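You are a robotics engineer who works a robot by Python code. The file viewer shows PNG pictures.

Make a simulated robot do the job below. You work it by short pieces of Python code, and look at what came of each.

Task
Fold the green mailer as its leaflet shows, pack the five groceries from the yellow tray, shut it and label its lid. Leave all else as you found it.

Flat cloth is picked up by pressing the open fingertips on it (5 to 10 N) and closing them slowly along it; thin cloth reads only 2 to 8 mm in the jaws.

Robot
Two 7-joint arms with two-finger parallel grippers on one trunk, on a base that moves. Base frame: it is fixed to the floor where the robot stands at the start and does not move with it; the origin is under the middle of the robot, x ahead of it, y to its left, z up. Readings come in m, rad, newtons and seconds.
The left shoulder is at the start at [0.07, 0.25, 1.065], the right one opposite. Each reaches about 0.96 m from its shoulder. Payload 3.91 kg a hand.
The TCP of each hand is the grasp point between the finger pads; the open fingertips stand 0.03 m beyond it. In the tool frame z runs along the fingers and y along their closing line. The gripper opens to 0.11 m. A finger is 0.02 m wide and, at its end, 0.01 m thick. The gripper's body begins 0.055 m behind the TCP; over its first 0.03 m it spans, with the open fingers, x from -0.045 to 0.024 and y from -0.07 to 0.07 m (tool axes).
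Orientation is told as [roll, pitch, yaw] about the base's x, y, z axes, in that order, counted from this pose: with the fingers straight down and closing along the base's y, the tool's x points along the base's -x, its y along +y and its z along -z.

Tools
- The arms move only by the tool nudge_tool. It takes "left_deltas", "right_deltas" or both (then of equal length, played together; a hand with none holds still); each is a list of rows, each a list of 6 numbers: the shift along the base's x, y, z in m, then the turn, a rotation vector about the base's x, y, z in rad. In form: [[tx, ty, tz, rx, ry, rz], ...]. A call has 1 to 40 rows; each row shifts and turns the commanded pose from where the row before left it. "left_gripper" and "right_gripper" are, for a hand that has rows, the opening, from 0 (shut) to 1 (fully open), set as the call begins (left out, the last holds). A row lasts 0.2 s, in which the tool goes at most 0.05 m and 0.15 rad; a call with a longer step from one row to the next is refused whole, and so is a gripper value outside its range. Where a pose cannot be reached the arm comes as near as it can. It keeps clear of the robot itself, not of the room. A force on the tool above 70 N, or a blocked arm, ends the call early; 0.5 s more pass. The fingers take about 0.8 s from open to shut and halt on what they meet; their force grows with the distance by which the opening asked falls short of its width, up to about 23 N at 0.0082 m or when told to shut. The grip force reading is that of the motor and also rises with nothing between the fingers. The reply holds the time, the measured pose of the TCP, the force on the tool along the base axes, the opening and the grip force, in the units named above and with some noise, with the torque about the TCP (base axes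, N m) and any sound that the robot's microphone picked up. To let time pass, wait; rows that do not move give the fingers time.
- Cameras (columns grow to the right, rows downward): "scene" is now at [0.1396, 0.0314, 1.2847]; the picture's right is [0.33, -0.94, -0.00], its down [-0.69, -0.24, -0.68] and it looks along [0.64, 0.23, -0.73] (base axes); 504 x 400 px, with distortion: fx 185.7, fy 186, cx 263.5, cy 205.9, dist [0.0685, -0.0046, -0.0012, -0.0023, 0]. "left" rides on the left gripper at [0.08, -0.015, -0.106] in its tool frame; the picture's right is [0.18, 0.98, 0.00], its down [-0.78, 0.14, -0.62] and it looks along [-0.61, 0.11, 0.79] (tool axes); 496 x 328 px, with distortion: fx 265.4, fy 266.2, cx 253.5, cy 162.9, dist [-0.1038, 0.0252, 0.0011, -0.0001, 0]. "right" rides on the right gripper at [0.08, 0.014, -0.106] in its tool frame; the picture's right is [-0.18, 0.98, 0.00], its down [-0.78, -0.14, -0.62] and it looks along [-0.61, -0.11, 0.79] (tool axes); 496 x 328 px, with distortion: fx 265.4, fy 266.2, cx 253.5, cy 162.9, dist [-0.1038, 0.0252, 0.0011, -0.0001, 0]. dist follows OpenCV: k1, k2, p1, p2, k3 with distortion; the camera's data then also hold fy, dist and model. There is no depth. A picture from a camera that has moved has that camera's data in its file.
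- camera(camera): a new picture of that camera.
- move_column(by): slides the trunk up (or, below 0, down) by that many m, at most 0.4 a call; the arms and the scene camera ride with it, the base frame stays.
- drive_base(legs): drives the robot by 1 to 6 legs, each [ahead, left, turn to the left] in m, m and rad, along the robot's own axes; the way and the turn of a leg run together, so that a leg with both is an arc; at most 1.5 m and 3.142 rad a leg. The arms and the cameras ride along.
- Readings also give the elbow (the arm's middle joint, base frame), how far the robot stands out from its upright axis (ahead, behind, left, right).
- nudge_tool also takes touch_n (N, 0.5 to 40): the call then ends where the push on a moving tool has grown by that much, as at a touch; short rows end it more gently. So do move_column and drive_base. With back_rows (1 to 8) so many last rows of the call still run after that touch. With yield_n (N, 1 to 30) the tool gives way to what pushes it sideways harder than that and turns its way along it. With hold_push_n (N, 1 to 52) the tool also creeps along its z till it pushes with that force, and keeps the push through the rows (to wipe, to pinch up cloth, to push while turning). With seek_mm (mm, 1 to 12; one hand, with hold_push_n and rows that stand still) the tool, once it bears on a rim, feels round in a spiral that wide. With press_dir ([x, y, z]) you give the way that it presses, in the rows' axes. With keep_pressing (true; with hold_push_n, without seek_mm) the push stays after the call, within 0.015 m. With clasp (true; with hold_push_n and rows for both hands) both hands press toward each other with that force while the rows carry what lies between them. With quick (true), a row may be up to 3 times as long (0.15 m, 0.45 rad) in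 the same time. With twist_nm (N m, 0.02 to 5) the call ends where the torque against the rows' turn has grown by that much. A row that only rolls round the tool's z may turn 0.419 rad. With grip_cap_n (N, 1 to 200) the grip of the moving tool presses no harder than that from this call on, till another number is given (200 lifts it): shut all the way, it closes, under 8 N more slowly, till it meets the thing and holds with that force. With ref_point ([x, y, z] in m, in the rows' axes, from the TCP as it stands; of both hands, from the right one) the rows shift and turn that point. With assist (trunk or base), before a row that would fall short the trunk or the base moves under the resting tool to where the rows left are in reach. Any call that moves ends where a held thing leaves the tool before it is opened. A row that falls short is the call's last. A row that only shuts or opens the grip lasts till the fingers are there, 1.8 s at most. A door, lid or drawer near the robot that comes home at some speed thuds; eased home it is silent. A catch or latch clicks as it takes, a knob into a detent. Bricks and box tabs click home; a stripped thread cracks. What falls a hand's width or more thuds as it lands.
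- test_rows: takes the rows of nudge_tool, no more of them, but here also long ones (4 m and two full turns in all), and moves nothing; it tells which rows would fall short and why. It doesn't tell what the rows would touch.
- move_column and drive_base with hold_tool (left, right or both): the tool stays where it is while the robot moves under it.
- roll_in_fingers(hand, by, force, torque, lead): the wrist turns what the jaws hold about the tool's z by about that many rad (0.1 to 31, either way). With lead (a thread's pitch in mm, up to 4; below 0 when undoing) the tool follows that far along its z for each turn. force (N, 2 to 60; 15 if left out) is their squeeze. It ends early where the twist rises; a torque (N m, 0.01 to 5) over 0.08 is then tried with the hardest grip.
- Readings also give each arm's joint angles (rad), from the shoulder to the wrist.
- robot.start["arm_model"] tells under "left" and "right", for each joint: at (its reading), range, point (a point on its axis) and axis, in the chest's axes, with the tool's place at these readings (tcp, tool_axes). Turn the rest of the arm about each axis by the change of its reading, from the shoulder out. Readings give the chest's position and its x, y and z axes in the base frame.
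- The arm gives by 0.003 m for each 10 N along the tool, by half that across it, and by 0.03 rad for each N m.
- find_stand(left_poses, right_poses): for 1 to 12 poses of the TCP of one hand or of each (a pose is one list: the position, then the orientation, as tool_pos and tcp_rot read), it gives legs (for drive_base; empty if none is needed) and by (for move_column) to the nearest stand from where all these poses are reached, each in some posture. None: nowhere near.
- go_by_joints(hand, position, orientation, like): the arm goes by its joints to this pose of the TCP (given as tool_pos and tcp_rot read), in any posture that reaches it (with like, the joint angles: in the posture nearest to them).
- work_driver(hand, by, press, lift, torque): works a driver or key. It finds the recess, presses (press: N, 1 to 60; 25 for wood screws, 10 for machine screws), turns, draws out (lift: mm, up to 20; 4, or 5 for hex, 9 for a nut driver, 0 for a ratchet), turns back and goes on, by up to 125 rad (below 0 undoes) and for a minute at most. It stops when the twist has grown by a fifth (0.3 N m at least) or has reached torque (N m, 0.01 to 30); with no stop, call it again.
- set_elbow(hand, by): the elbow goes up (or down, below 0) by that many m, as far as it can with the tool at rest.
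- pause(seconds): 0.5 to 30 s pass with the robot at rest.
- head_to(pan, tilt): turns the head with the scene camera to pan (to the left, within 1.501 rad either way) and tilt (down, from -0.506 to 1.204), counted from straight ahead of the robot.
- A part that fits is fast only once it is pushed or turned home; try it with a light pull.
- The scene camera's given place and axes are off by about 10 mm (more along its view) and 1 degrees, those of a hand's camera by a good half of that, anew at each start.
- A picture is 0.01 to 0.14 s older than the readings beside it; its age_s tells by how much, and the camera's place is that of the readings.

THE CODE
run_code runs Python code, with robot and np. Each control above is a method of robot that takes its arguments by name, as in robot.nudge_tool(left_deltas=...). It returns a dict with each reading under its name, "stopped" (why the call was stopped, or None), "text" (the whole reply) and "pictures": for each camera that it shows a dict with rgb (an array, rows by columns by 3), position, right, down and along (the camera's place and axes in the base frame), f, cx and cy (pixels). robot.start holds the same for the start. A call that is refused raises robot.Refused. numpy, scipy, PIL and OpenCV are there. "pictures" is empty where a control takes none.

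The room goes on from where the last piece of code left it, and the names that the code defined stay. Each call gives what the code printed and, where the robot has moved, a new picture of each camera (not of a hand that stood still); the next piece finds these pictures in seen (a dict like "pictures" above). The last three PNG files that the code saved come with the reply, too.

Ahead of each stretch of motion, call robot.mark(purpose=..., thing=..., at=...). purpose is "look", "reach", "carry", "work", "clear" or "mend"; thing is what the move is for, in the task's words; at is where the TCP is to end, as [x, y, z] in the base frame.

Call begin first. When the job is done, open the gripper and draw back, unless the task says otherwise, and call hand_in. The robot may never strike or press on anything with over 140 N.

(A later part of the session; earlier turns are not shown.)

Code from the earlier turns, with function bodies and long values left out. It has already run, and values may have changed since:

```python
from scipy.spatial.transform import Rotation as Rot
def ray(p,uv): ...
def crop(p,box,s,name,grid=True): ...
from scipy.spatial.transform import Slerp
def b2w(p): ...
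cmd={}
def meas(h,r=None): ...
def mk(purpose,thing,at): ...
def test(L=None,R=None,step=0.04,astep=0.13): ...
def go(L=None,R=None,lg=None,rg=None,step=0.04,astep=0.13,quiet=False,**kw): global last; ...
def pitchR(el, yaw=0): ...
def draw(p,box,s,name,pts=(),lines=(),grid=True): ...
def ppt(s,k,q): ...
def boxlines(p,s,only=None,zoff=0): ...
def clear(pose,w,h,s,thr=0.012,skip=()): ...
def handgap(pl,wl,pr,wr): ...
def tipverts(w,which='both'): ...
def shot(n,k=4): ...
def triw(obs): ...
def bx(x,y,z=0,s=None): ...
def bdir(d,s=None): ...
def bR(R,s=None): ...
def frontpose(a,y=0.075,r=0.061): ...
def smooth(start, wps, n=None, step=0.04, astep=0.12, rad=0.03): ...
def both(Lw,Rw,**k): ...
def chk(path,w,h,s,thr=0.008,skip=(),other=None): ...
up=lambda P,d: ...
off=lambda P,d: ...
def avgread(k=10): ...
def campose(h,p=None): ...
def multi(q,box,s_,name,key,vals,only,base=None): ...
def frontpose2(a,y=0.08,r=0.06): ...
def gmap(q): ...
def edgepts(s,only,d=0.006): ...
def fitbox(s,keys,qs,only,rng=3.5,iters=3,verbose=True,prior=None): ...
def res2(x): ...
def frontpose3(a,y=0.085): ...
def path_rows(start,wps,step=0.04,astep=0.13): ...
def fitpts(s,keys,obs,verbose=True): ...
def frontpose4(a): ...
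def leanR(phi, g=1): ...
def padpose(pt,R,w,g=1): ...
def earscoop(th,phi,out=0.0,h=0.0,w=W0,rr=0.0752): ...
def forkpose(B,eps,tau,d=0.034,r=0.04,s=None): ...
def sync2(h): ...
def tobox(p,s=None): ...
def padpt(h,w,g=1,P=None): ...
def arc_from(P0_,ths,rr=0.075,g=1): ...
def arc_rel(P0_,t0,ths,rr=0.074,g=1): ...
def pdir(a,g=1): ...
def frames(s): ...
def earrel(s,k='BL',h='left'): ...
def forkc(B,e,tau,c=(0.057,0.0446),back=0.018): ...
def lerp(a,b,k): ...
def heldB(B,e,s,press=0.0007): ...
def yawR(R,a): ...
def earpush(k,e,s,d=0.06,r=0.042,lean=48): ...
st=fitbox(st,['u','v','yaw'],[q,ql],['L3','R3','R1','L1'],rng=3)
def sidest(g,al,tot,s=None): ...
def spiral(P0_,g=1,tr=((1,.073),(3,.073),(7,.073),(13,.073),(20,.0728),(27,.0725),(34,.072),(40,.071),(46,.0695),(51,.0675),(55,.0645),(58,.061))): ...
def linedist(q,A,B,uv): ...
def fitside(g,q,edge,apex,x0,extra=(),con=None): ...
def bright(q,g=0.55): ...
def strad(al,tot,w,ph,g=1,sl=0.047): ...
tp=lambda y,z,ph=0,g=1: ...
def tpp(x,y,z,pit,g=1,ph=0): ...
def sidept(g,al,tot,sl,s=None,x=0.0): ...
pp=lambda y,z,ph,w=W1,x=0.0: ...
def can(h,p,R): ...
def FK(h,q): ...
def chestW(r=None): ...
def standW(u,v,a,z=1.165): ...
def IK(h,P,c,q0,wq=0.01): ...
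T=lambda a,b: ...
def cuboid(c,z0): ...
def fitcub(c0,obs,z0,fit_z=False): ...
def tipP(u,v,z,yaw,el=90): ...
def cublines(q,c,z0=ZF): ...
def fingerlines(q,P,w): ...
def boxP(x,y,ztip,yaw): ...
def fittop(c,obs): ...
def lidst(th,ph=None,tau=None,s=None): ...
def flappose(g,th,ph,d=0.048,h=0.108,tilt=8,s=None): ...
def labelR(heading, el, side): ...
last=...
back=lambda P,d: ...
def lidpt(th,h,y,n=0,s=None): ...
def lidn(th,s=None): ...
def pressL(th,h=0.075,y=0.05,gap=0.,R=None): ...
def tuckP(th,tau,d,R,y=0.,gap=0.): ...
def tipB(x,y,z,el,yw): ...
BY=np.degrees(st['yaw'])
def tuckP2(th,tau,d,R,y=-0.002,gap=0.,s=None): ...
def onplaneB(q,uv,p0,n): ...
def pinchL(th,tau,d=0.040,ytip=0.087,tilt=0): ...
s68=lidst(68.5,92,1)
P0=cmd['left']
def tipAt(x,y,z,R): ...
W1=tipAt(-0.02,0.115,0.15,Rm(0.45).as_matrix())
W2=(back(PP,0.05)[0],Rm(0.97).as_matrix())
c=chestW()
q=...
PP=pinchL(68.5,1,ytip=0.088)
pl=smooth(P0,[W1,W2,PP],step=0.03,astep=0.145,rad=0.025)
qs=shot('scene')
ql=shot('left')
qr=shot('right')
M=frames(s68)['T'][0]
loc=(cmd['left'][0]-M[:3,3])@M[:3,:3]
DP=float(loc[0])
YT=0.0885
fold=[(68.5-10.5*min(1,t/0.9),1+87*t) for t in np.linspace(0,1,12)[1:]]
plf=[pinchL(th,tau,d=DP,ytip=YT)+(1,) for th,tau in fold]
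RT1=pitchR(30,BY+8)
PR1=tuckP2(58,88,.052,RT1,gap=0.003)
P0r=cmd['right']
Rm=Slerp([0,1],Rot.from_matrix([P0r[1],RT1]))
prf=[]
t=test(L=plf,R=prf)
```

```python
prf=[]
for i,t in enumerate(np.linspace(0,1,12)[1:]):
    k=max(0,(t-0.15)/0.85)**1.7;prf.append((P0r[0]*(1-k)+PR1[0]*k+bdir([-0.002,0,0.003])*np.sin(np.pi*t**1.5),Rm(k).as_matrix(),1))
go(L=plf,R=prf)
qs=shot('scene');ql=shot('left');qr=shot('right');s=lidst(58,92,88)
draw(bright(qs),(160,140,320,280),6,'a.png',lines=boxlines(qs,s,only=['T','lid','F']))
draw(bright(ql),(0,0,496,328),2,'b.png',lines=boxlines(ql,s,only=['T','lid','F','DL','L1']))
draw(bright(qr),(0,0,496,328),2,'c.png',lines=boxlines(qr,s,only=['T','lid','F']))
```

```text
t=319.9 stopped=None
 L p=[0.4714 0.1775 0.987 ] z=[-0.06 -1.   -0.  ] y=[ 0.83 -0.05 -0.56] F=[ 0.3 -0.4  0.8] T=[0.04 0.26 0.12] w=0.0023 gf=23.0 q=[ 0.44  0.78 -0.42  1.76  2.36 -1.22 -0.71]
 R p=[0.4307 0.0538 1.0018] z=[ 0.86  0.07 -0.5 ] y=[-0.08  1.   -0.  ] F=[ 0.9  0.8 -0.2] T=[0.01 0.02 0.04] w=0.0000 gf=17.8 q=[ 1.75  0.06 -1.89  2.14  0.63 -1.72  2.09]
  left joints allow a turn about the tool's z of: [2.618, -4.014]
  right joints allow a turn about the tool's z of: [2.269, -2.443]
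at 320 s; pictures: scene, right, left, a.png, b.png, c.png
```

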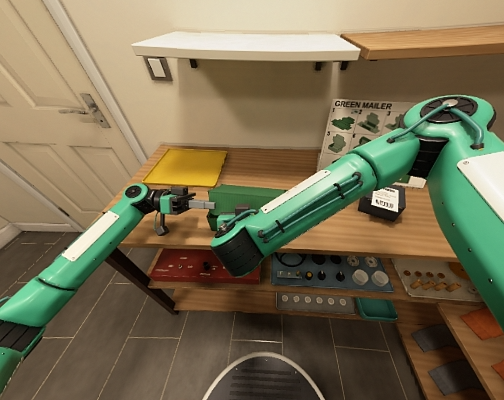

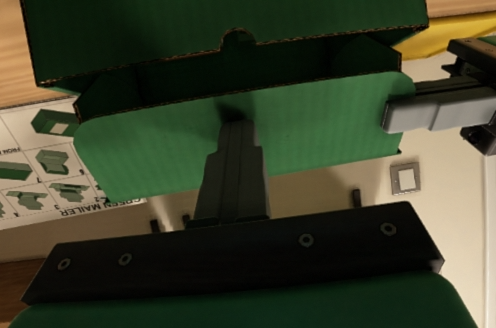

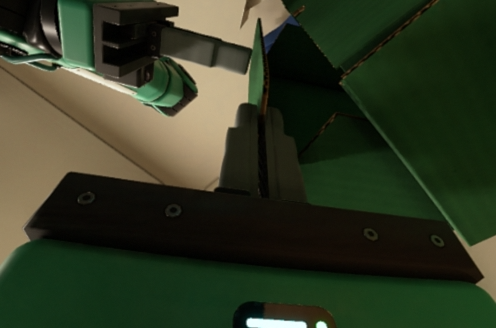

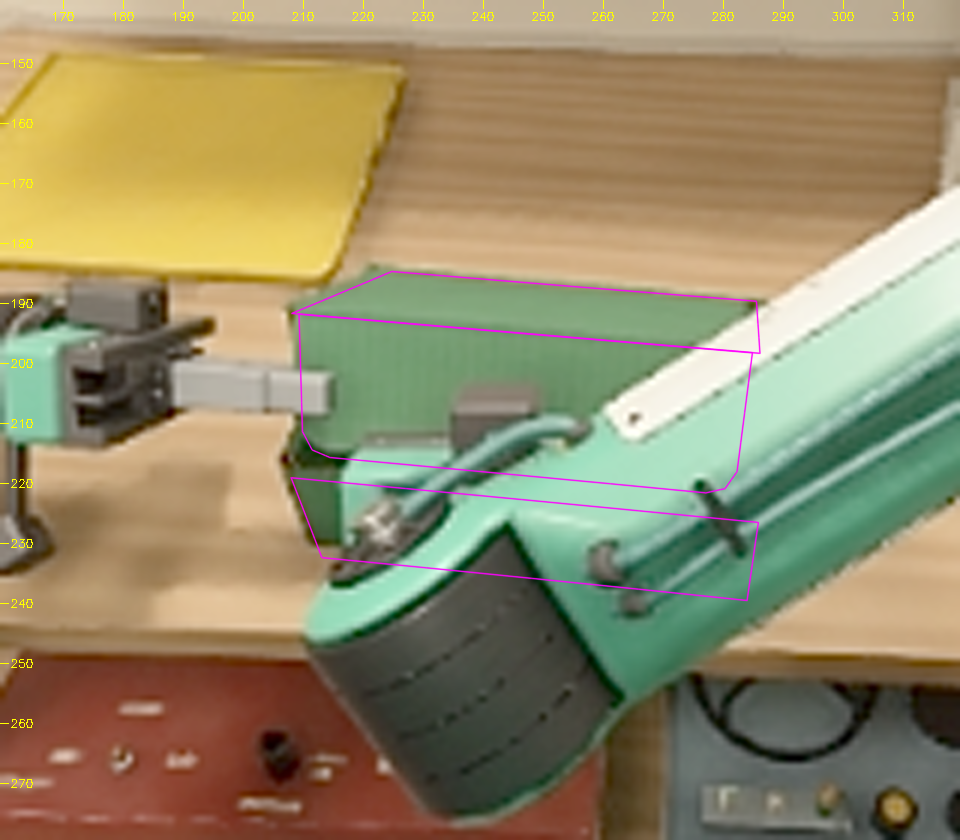

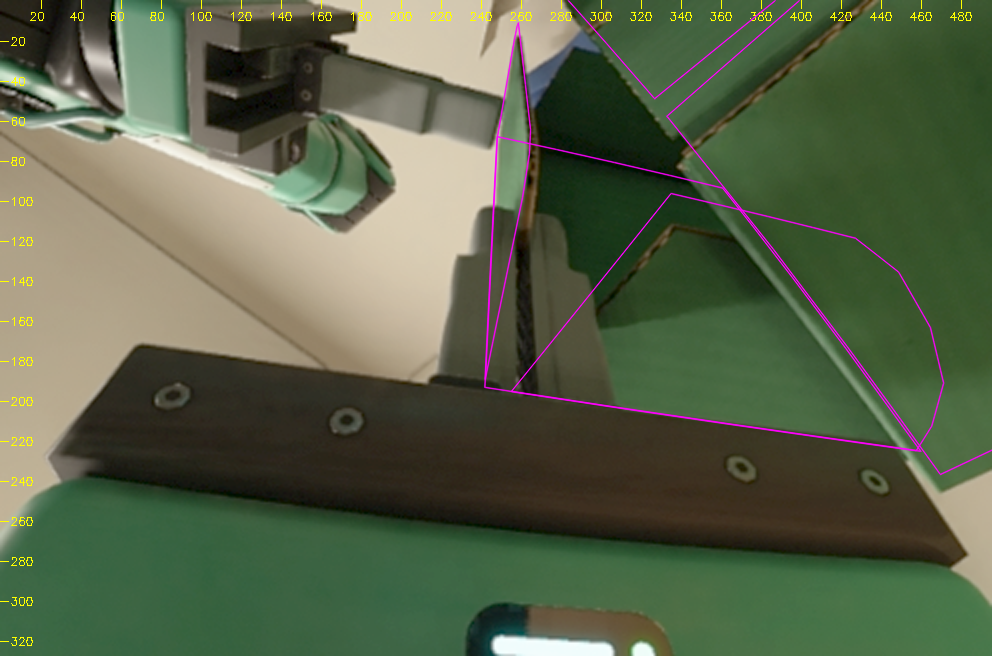

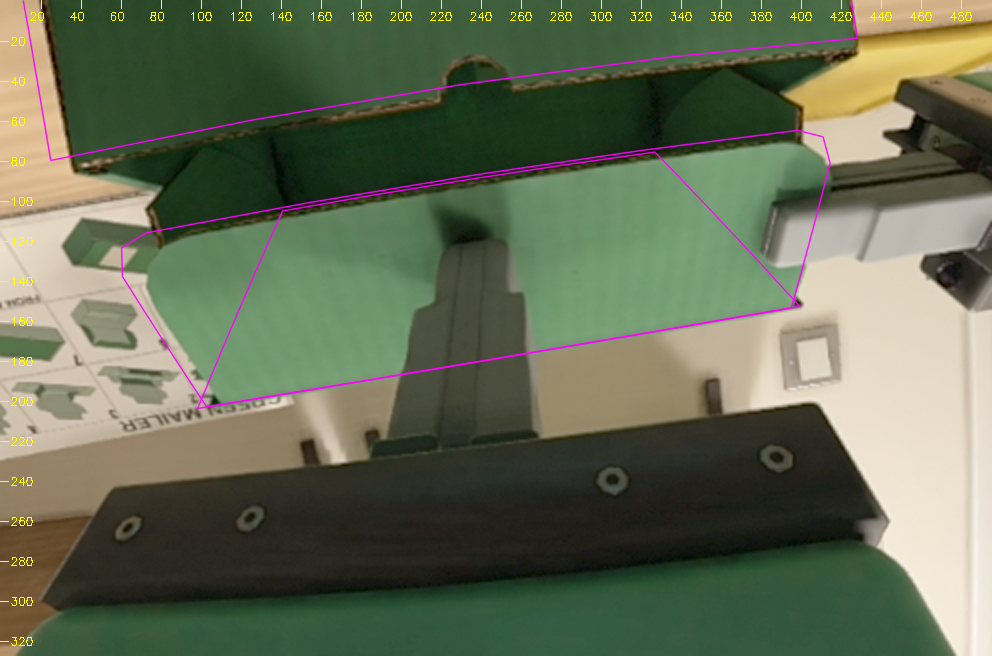

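```python
crop(bright(ql,0.45),(240,0,400,140),6,'a.png');crop(bright(qr,0.45),(340,0,480,170),6,'b.png');crop(bright(qr,0.45),(20,60,160,220),6,'c.png')
```

```text
at 320 s; pictures: a.png, b.png, c.png
```

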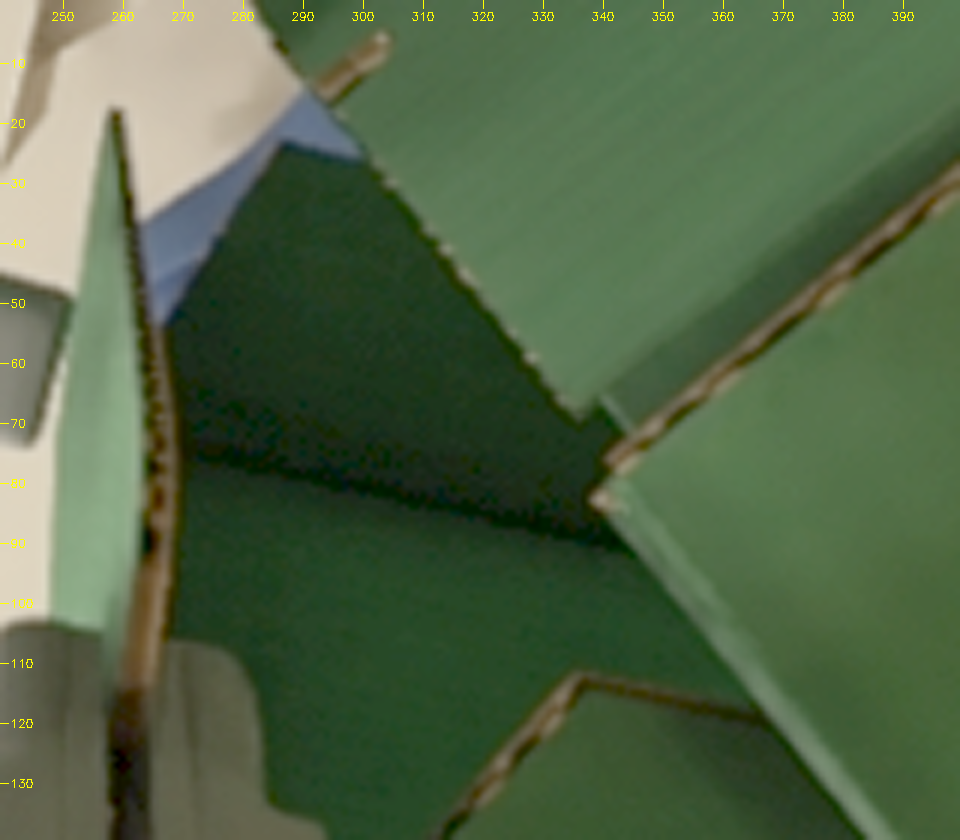

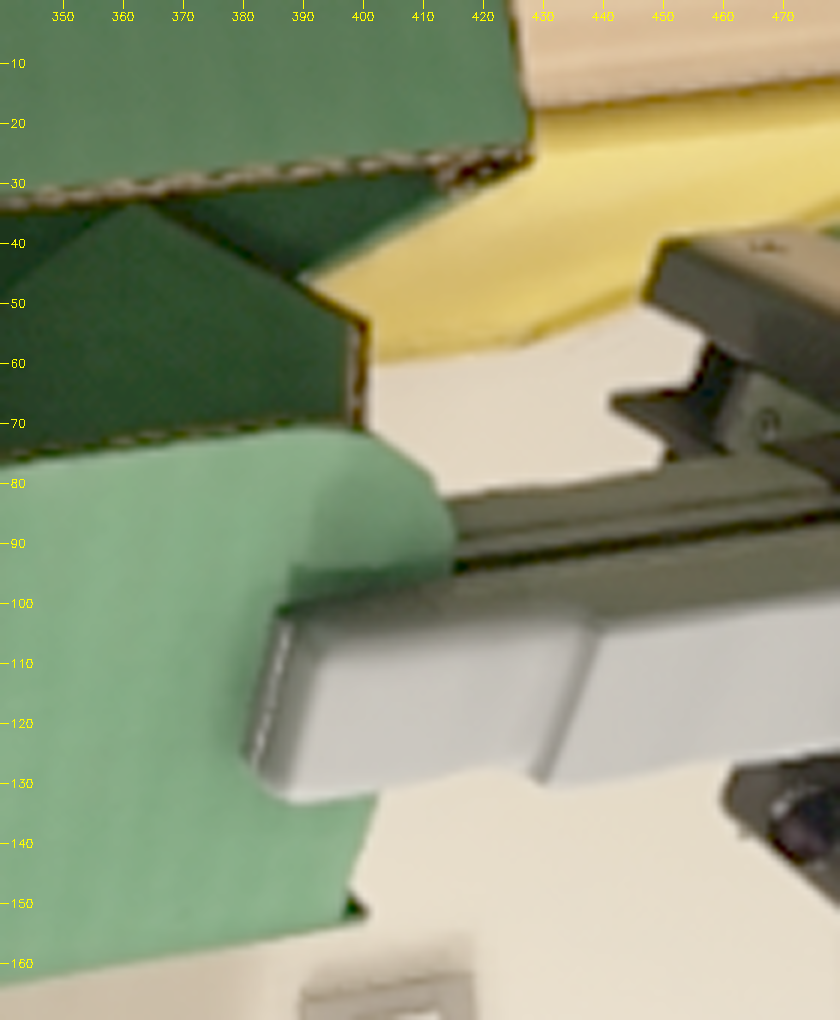

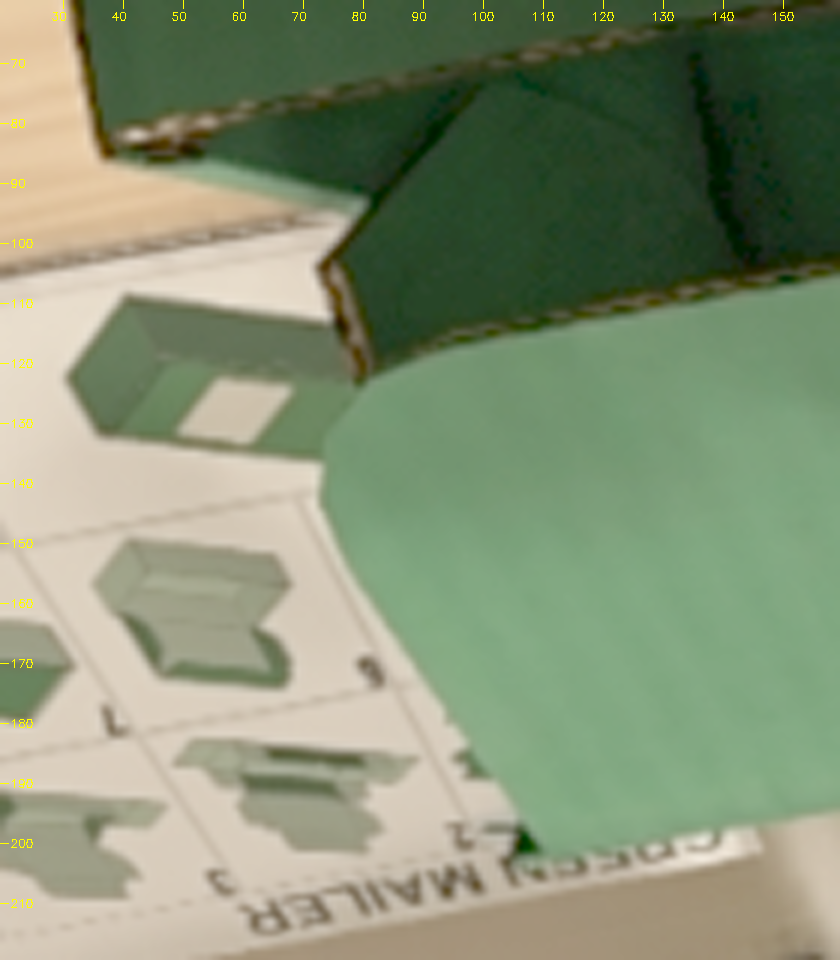

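```python
for nm,a,b in(('side corner',(339,82),(428,26)),('front top L',(335.5,69.3),(423,24)),('flap corner',(336,112.5),(400,53)),('notch L',(293,16.5),(255.5,43)),('tuck corner',(265,78),(400,71))):
    X,e=triw([(ql,a),(qr,b)]);print(nm,tobox(X).round(4),[x.round(1) for x in e])
s=lidst(58,92,88)
obs=[(qr,'F',[.075,.1203,0],(38.5,82)),(qr,'F',[.075,-.1203,0],(423,24)),(ql,'F',[.075,-.1203,0],(335.5,69.3)),(qr,'lid',[.157,.1125,0],(400.5,151.5)),(qr,'lid',[.157,-.1125,0],(104.5,201)),(ql,'L1',[.0752,-.081,0],(470,244)),
 (qs,'L1',[.0752,-.081,0],(221,183.7)),(qs,'lid',[.157,.1125,0],(207.5,190.3)),(qs,'L1',[.0752,.081,0],(206.2,216))]
print([ (k,tobox(ppt(s,k,p)).round(3)) for q,k,p,uv in obs])
sf=fitpts(s,['u','v','yaw','lid','F'],obs)
M=frames(sf)['T'][0]
print([((onplaneB(qr,uv,M[:3,3],M[:3,2])-M[:3,3])@M[:3,:3]).round(4)[:2] for uv in[(100,116),(150,106),(240,89),(350,74.5),(385,70)]])
print('L',tobox(meas('left')[0],sf),'R tip',tobox(meas('right')[0]+meas('right')[1]@[0,0,.03],sf))
```

```text
side corner [-0.0738  0.1279  0.0778] [array([ 2.2, -2.8]), array([0.2, 2.1])]
front top L [-0.0762  0.1226  0.0764] [array([ 1.3, -1.7]), array([0.1, 1.3])]
flap corner [-0.0571  0.1171  0.0885] [array([ 0.5, -0.5]), array([0.1, 0.4])]
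notch L [-0.0803  0.0141  0.0772] [array([ 0.4, -0.7]), array([0.2, 0.9])]
tuck corner [-0.0855  0.0966  0.1047] [array([ 0.5, -0.5]), array([0.2, 0.5])]
[('F', array([-0.084, -0.12 ,  0.075])), ('F', array([-0.084,  0.12 ,  0.075])), ('F', array([-0.084,  0.12 ,  0.075])), ('lid', array([-0.05 ,  0.113,  0.159])), ('lid', array([-0.05 , -0.112,  0.159])), ('L1', array([0.081, 0.124, 0.075])), ('L1', array([0.081, 0.124, 0.075])), ('lid', array([-0.05 ,  0.113,  0.159])), ('L1', array([-0.081,  0.124,  0.075]))]
{'u': 0.5384, 'v': 0.0552, 'yaw': -0.0674, 'lid': 60.0569, 'F': 90.2636} [ 0.5 -0.8  0.2 -1.   4.7 -3.7 -0.9 -0.2 -0.5  0.4  3.4 -2.   0.2  0.5  0.1  0.5  0.5  1.2]
[array([ 0.0671, -0.0828]), array([ 0.0676, -0.0532]), array([ 0.0688, -0.0018]), array([0.0679, 0.0627]), array([0.0679, 0.0847])]
L [-0.075   0.1175  0.1268] R tip [-0.0817 -0.005   0.1265]
at 320 s; pictures: none, as the robot has not moved
```

```python
st.update(u=0.5384,v=0.0552,yaw=-0.067,F=90);BY=np.degrees(st['yaw'])
sync2('right');sync2('left');s58=lidst(58,92,88);nT=frames(s58)['T'][0][:3,2]
P=cmd['right'];print('gap',(tuckP2(58,88,.052,P[1])[0]-P[0])@nT,tobox(tuckP2(58,88,.052,P[1])[0]),tobox(P[0]))
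P0=cmd['left'];RLp=pitchR(88,BY-45);Rm=Slerp([0,1],Rot.from_matrix([P0[1],RLp]));print((Rot.from_matrix(RLp@P0[1].T)).magnitude())
PA=back(P0,0.04);PE=pressL(58,gap=0.004);PD=(PE[0]+bdir([0,0.02,0.025]),Rm(0.92).as_matrix())
W1=tipAt(-0.03,0.135,0.165,Rm(0.42).as_matrix())
p1=smooth(P0,[PA],step=0.025)
p2=smooth(PA,[W1,PD,PE],step=0.035,astep=0.145,rad=0.03)
chk(p1,0.011,'left',s58,other=(cmd['right'],0));print('--');chk(p2,0.0,'left',s58,thr=0.012,other=(cmd['right'],0))
t=test(L=p1+p2+[pressL(th) for th in(58,64,70,80,90)])
mk('work','tuck of the lid',P[0]+nT*0.005)
go(R=[(P[0]+nT*0.009,P[1],4)],touch_n=2.0)
```

```text
gap 0.005827069367246631 [-0.1022 -0.005   0.1411] [-0.1086 -0.009   0.1421]
1.5502043439476874
left 0 [0.474 0.198 0.987] ['DL/tip+ 4.2', 'T/tip+ 2.8'] (0.103, 'tip-', 'tip+')
--
left 5 [0.527 0.199 1.042] ['lid/tip- 11.9', 'DL/tip- 11.9'] (0.127, 'tip-', 'tip+')
left 6 [0.537 0.184 1.041] ['lid/tip- 11.0', 'DL/tip- 11.0'] (0.121, 'tip-', 'tip+')
left 11 [0.575 0.101 1.012] ['lid/tip- 4.0'] (0.09, 'body', 'tip+')
19 rows: every row is in reach
t=321.1 stopped=stopped in row 3 (right hand): the force on the tool changed by as much as was asked; the commanded pose now lies on the row's line, as far along as the tool got
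 L p=[0.4714 0.1773 0.9869] z=[-0.06 -1.    0.  ] y=[ 0.82 -0.05 -0.56] F=[-0.7 -0.6  0.5] T=[0.01 0.23 0.06] w=0.0024 gf=23.1 q=[ 0.44  0.78 -0.42  1.76  2.36 -1.21 -0.7 ]
 R p=[0.433  0.0538 1.0008] z=[ 0.86  0.07 -0.5 ] y=[-0.08  1.   -0.  ] F=[ 0.7 -0.8  0.5] T=[0.03 0.01 0.01] w=0.0000 gf=18.0 q=[ 1.74  0.06 -1.9   2.13  0.62 -1.72  2.09]
  right joints allow a turn about the tool's z of: [2.269, -2.443]
  stopped in row 3 (right hand): the force on the tool changed by as much as was asked; the commanded pose now lies on the row's line, as far along as the tool got
at 321 s; pictures: scene
```

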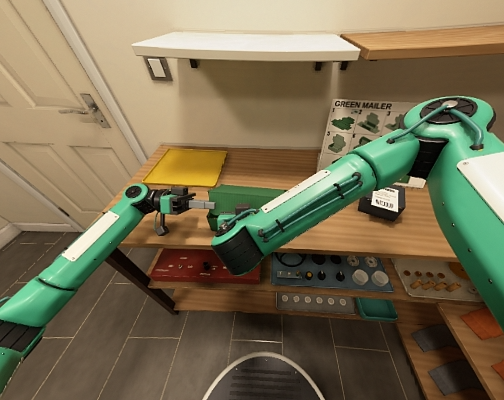

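```python
P=cmd['right']
mk('clear','tuck of the lid',PA[0])
go(L=[(P0[0],P0[1],2)]+p1,R=[(P[0]+nT*0.0025,P[1],1)],lg=0.012)
qs=shot('scene');ql=shot('left');qr=shot('right');s=lidst(58,92,88)
draw(bright(qs),(160,140,320,280),6,'a.png',lines=boxlines(qs,s,only=['T','lid','F']))
draw(bright(ql),(0,0,496,328),2,'b.png',lines=boxlines(ql,s,only=['T','lid','F','DL','L1']))
draw(bright(qr),(0,0,496,328),2,'c.png',lines=boxlines(qr,s,only=['T','lid','F']))
```

```text
t=322.9 stopped=None
 L p=[0.4741 0.2186 0.9864] z=[-0.06 -1.    0.  ] y=[ 0.83 -0.05 -0.56] F=[0.  0.7 0.5] T=[-0.01 -0.02  0.01] w=0.0120 gf=0.1 q=[ 0.42  0.82 -0.36  1.71  2.41 -1.3  -0.74]
 R p=[0.4335 0.054  1.    ] z=[ 0.86  0.07 -0.5 ] y=[-0.08  1.   -0.  ] F=[-2.   0.3  1.4] T=[-0.03  0.04 -0.05] w=0.0000 gf=18.1 q=[ 1.74  0.07 -1.9   2.13  0.62 -1.71  2.08]
  left joints allow a turn about the tool's z of: [2.618, -4.014]
  right joints allow a turn about the tool's z of: [2.269, -2.443]
at 323 s; pictures: scene, left, a.png, b.png, c.png
```

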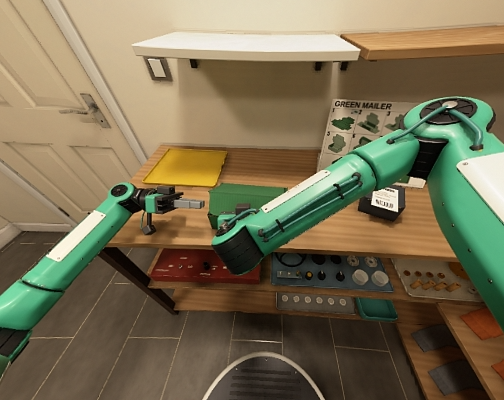

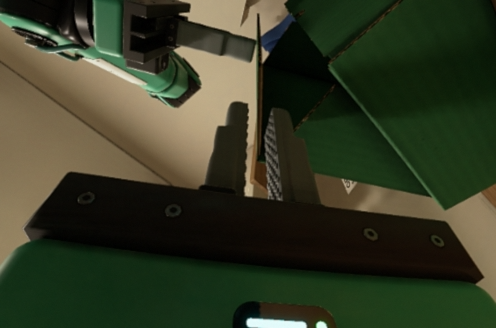

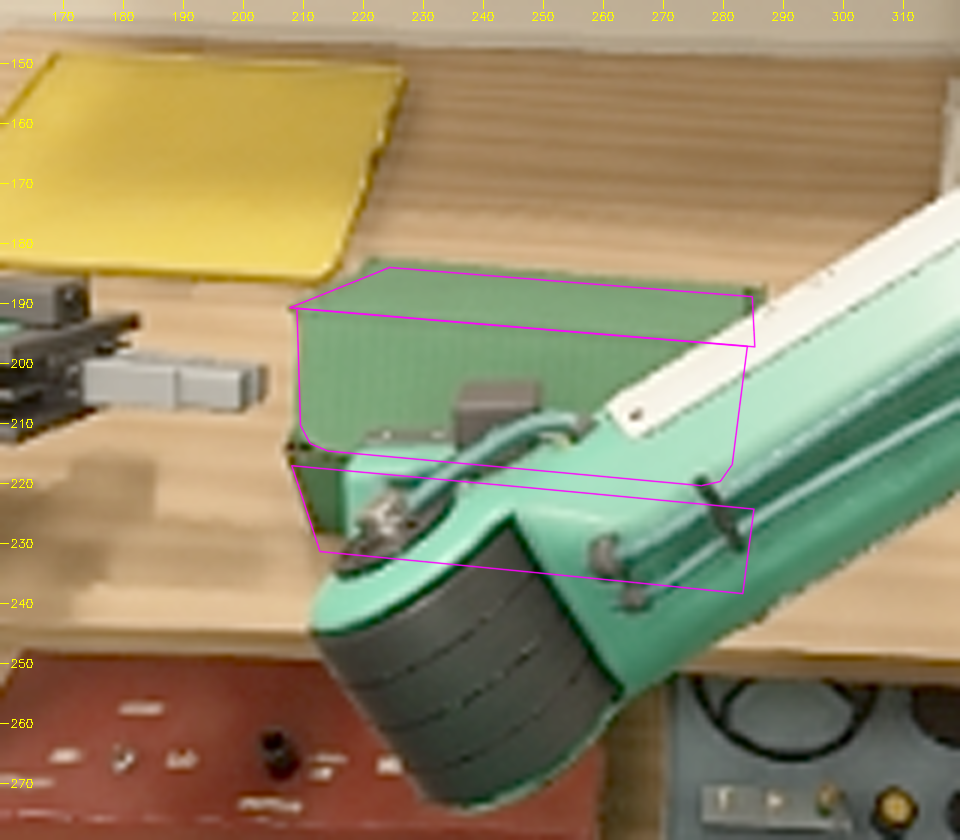

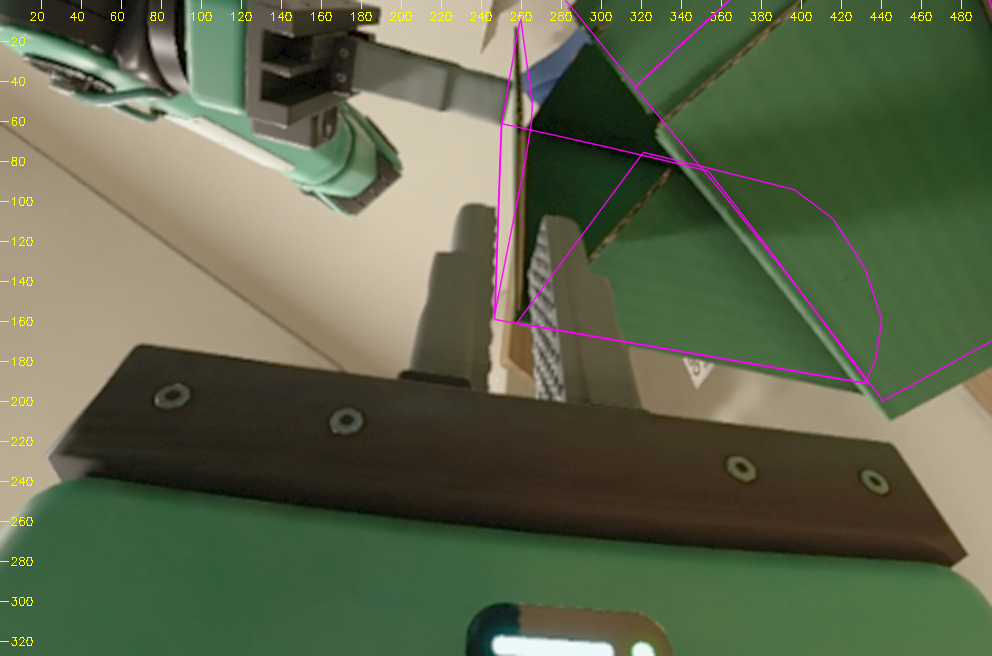

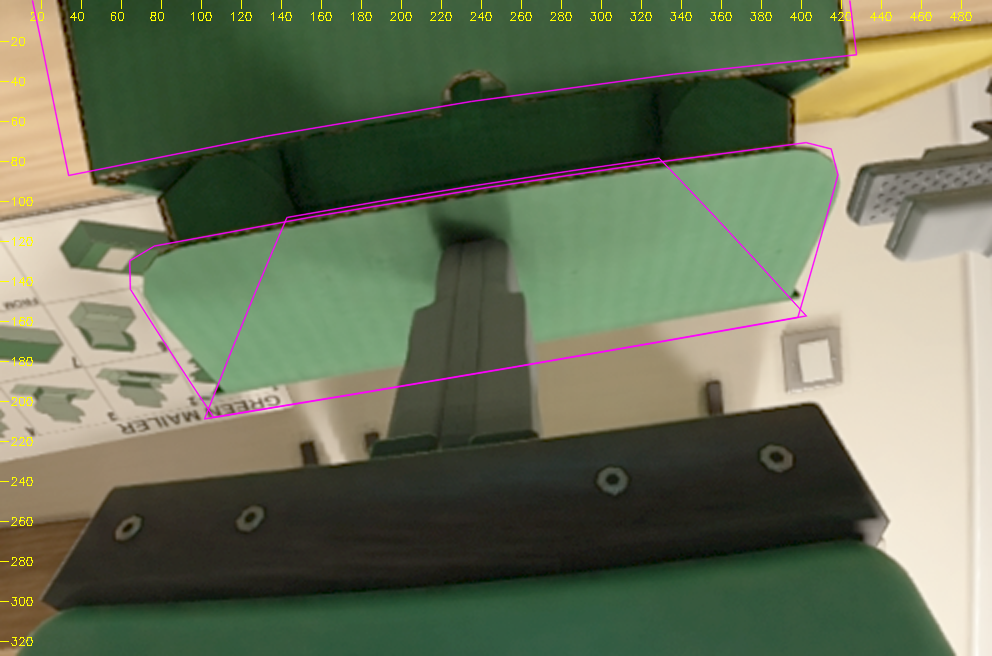

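```python
obs=[(qr,'F',[.075,.1203,0],(47.5,87)),(qr,'F',[.075,-.1203,0],(419,31.5)),(qr,'lid',[.157,.1125,0],(399.5,147)),(qr,'lid',[.157,-.1125,0],(107.5,195)),(ql,'L1',[.0752,-.081,0],(445,209)),(ql,'L1',[.0752,.081,0],(327,66)),
 (qs,'L1',[.0752,-.081,0],(221,182.4)),(qs,'lid',[.157,.1125,0],(207.6,191)),(qs,'L1',[.0752,.081,0],(207,214)),(qs,'R1',[.0752,.081,0],(287.2,187.3)),(qr,'T',[.068,0,0],(242,91.5))]
sf=fitpts(lidst(60,92,80),['u','v','yaw','lid','T'],obs)
st.update(u=sf['u'],v=sf['v'],yaw=sf['yaw']);BY=np.degrees(st['yaw']);TH0=sf['lid']-2;TAU0=sf['T'];snow=lidst(TH0,92,TAU0)
M=frames(snow)['T'][0];P=meas('right');print('right lower edge in tuck',((P[0]+P[1]@[.01,0,.03]-M[:3,3])@M[:3,:3]).round(4),'upper',((P[0]+P[1]@[-.01,0,.03]-M[:3,3])@M[:3,:3]).round(4))
HL=0.06
sync2('left');P0=cmd['left'];RLp=pitchR(88,BY-45);Rm=Slerp([0,1],Rot.from_matrix([P0[1],RLp]))
PE=pressL(TH0,h=HL,y=0.045,gap=0.005);PD=(PE[0]+bdir([0,0.02,0.025]),Rm(0.92).as_matrix())
W1=tipAt(-0.02,0.137,0.16,Rm(0.42).as_matrix())
p2=smooth(P0,[W1,PD,PE],step=0.035,astep=0.145,rad=0.03)
chk(p2,0.0,'left',snow,thr=0.012,other=(cmd['right'],0))
t=test(L=p2+[pressL(th,h=HL,y=0.045) for th in(64,70,80,90)])
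```

```text
{'u': 0.5498, 'v': 0.056, 'yaw': -0.0669, 'lid': 63.064, 'T': 79.0124} [ 1.8  2.3 -1.   1.2 -1.4 -0.2 -1.5  1.3  1.8 -1.2  4.  -5.9  0.7 -0.2  0.9 -0.1  0.5  0.4  0.3  0.2  3.1 -0.7]
right lower edge in tuck [ 0.0535 -0.0068 -0.0081] upper [ 0.0339 -0.0054 -0.0115]
left 11 [0.597 0.096 1.002] ['lid/tip- 5.0'] (0.096, 'body', 'tip+')
16 rows: every row is in reach
at 323 s; pictures: scene
```

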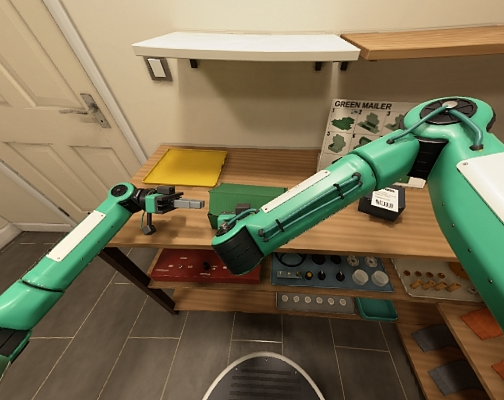

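```python
crop(bright(ql,0.45),(200,0,400,180),5,'a.png')
d=b2w(ray(ql,[(258.5,15),(258.3,158)]));nn=np.cross(d[0],d[1]);nn/=np.linalg.norm(nn);o=b2w(ql['position'])
nb=tobox(o+nn)-tobox(o);print(nb.round(3),'a',np.degrees(np.arctan2(abs(nb[0]),abs(nb[2]))))
P=meas('right');print('fingertip to plane',(P[0]+P[1]@[.01,0,.03]-o)@nn,(P[0]+P[1]@[-.01,0,.03]-o)@nn)
for k in([0,.1,0],[.06,.1,0],[0,-.1,0],[.06,-.1,0]): print((ppt(snow,'T',k)-o)@nn)
for nm,a,b in(('side corner',(327,65),(423.5,33.5)),('front top L',(324,56),(419,31.5)),('flap corner',(334,85),(396,48))):
    X,e=triw([(ql,a),(qr,b)]);print(nm,tobox(X).round(4),[x.round(1) for x in e])
print(tobox(campose('right')[0]),tobox(meas('right')[0]))
```

```text
[-0.711 -0.015  0.703] a 45.35108112483595
fingertip to plane 0.0036795363234975458 0.008709890807868817
-0.0016083675668183979
-0.00655053698647922
0.0014877672700316501
-0.003454402149629141
side corner [-0.0806  0.1237  0.0772] [array([ 1.4, -1.7]), array([0.2, 1.7])]
front top L [-0.0833  0.1185  0.0759] [array([ 0.8, -1.1]), array([0.1, 1.1])]
flap corner [-0.0641  0.1136  0.0813] [array([ 1.8, -2. ]), array([0.3, 2.1])]
[-0.1168 -0.0103  0.1386] [-0.116  -0.0098  0.1398]
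at 323 s; pictures: a.png
```

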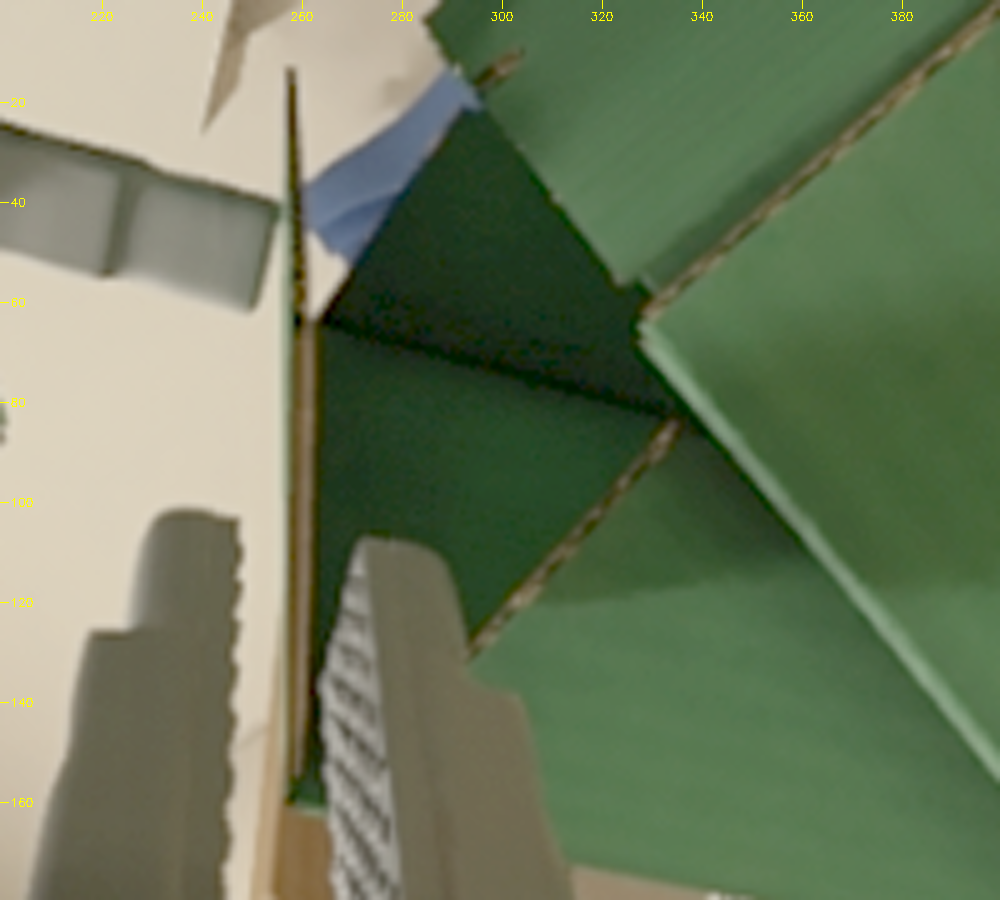

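```python
st.update(u=0.549);TH0=61;snow=lidst(TH0,92,74.5)
PE=pressL(TH0,h=HL,y=0.04,gap=0.004);PD=(PE[0]+bdir([0,0.02,0.025]),Rm(0.92).as_matrix())
p2=smooth(P0,[W1,PD,PE],step=0.035,astep=0.145,rad=0.03)
mk('reach','lid of the green mailer',PE[0])
go(L=p2,lg=0.0)
sync2('left');print('gap',(pressL(TH0,h=HL,y=0.04)[0]-cmd['left'][0])@lidn(TH0),tobox(cmd['left'][0]),tobox(PE[0]))
qs=shot('scene');ql=shot('left');qr=shot('right')
draw(bright(qs),(160,140,320,280),6,'a.png',lines=boxlines(qs,snow,only=['T','lid','F']))
draw(bright(ql),(0,0,496,328),2,'b.png',lines=boxlines(ql,snow,only=['T','lid','F','DL','L1']))
draw(bright(qr),(0,0,496,328),2,'c.png',lines=boxlines(qr,snow,only=['T','lid','F']))
```

```text
t=325.8 stopped=None
 L p=[0.5935 0.0906 1.0022] z=[ 0.02 -0.03 -1.  ] y=[ 0.75  0.66 -0.  ] F=[-0.2 -0.  -0.5] T=[ 0.02 -0.03  0.03] w=0.0002 gf=17.6 q=[ 1.39  0.44 -1.22  1.49  1.37 -1.8   0.13]
 R p=[0.4343 0.0526 0.9998] z=[ 0.86  0.07 -0.5 ] y=[-0.08  1.   -0.  ] F=[-1.2 -1.8  2. ] T=[-0.08 -0.01 -0.04] w=0.0000 gf=17.9 q=[ 1.74  0.06 -1.9   2.13  0.62 -1.72  2.08]
  left joints allow a turn about the tool's z of: [3.142, -2.967]
gap 0.004473442561347263 [0.0429 0.0377 0.142 ] [0.0435 0.0381 0.1411]
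at 326 s; pictures: scene, left, a.png, b.png, c.png
```

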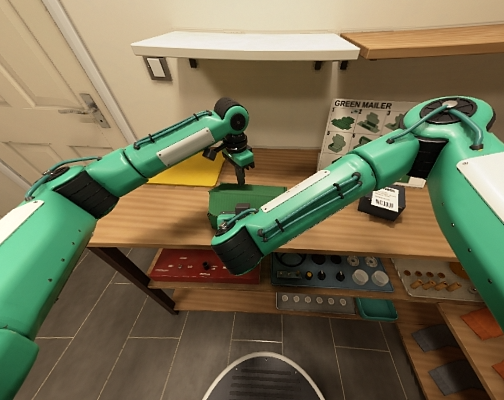

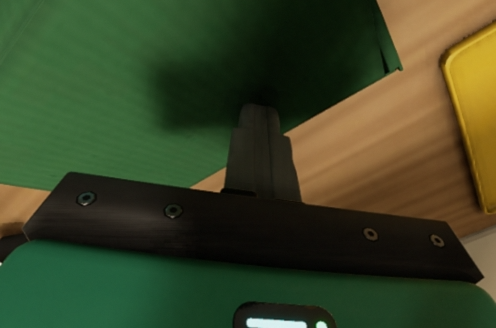

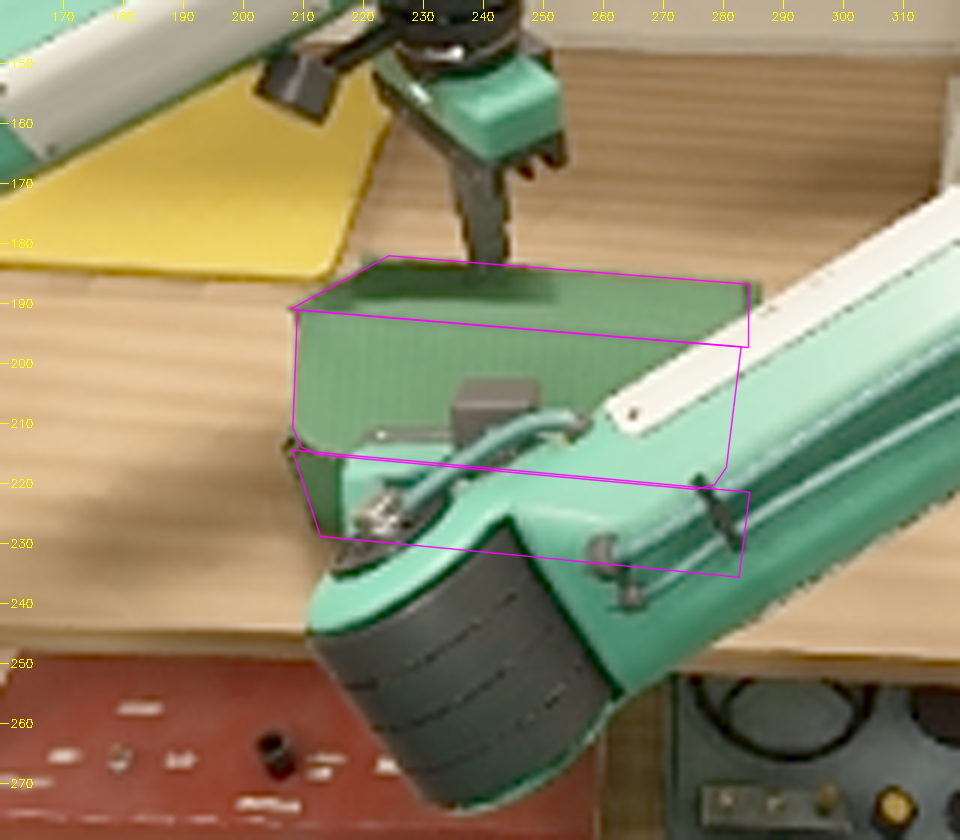

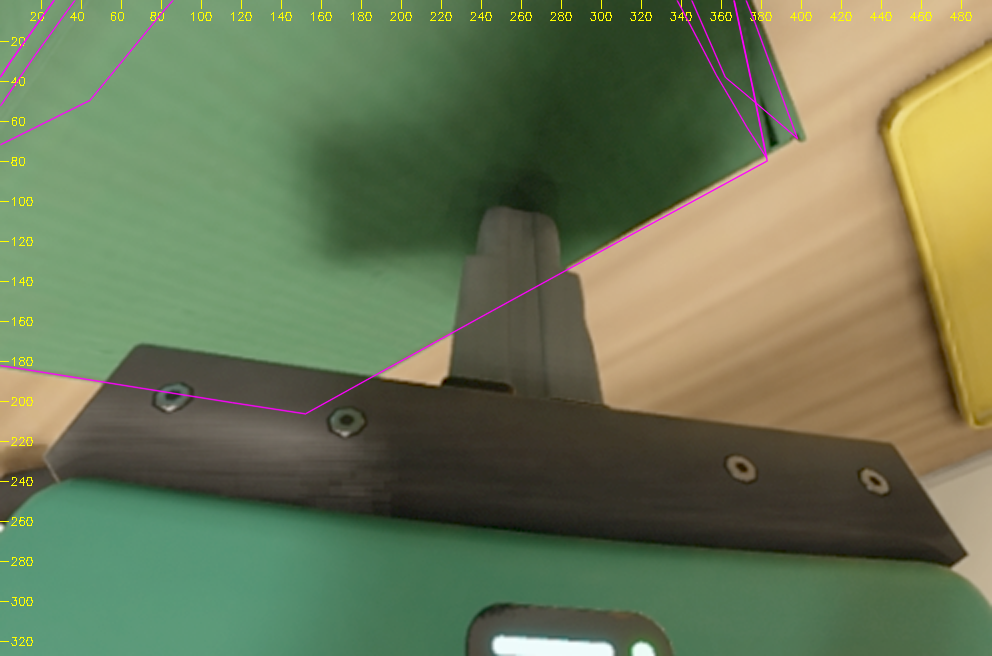

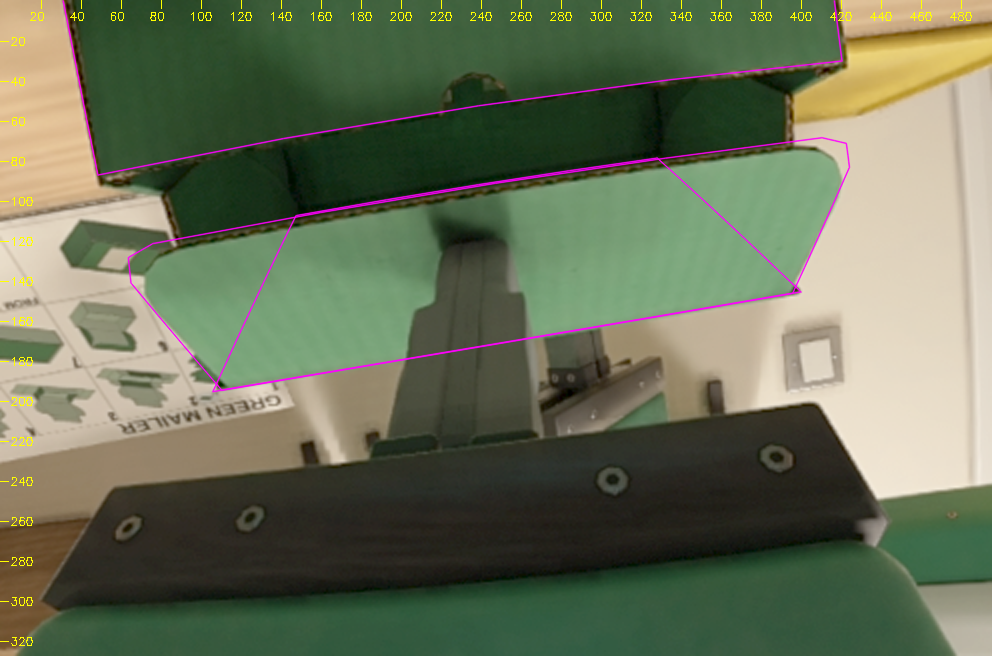

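```python
PLh=(cmd['left'][0]+lidn(61)*0.0065,cmd['left'][1])
Pm=tuckP2(61,74.5,.0535,cmd['right'][1],y=-0.007);dR=cmd['right'][0]-Pm[0];print('offset',dR.round(4),dR@frames(snow)['T'][0][:3,2])
seq=[(60.7,81,27),(60.4,88,24),(60,95,21),(60,101,18),(60.3,106,15)]
def rp(th,tau,el,d=.0535,extra=0.):
    P=tuckP2(th,tau,d,pitchR(el,BY+8-3*(30-el)/15),y=-0.007,gap=-extra);return (P[0]+dR*0.5,P[1],1)
pb=[rp(th,tau,el,extra=0.001) for th,tau,el in seq]
for (th,tau,el),P in zip(seq,pb):
    s=lidst(th,92,tau);print(th,tau,tobox(P[0]).round(3),tobox(ppt(s,'T',[.068,0,0])).round(4),clear(P,0,'right',s,0.02))
t=test(R=pb+[rp(64,105,15),rp(68,104,15)])
if 'every row' in t['text']:
    mk('work','tuck of the lid',pb[-1][0])
    go(L=[PLh+(2,)],R=[cmd['right']+(2,)]+pb)
    qs=shot('scene');ql=shot('left');qr=shot('right');s=lidst(60.5,92,105)
    draw(bright(qs),(160,140,320,280),6,'a.png',lines=boxlines(qs,s,only=['T','lid','F']))
    draw(bright(ql),(0,0,496,328),2,'b.png',lines=boxlines(ql,s,only=['T','lid','F','DL','L1']))
    draw(bright(qr),(0,0,496,328),2,'c.png',lines=boxlines(qr,s,only=['T','lid','F']))
```

```text
offset [ 0.0009 -0.0001 -0.    ] 0.000640601619729278
60.7 81 [-0.11  -0.01   0.134] [-0.0964 -0.      0.0994] ['T/tip- -0.9']
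60.4 88 [-0.106 -0.01   0.13 ] [-0.0895 -0.      0.0956] ['T/tip- -1.0']
60 95 [-0.101 -0.01   0.127] [-0.0821 -0.      0.0928] ['T/tip- -1.0']
60 101 [-0.097 -0.009  0.123] [-0.0755 -0.      0.0902] ['T/tip- -1.1']
60.3 106 [-0.094 -0.009  0.12 ] [-0.0698 -0.      0.0877] ['T/tip- -1.2']
7 rows: every row is in reach
t=327.5 stopped=None
 L p=[0.5911 0.0897 0.9979] z=[ 0.02 -0.03 -1.  ] y=[ 0.75  0.66 -0.  ] F=[ 3.5 -0.9  2.8] T=[-0.04 -0.06  0.  ] w=0.0002 gf=18.2 q=[ 1.38  0.44 -1.22  1.51  1.37 -1.79  0.14]
 R p=[0.4525 0.0532 0.9803] z=[ 0.97  0.02 -0.25] y=[-0.02  1.   -0.  ] F=[-2.9 -0.1  1.1] T=[0.   0.05 0.  ] w=0.0000 gf=18.0 q=[ 1.71 -0.03 -2.06  2.07  0.37 -1.87  2.21]
  left joints allow a turn about the tool's z of: [3.142, -2.967]
  right joints allow a turn about the tool's z of: [2.269, -1.745]
at 328 s; pictures: scene, right, left, a.png, b.png, c.png
```

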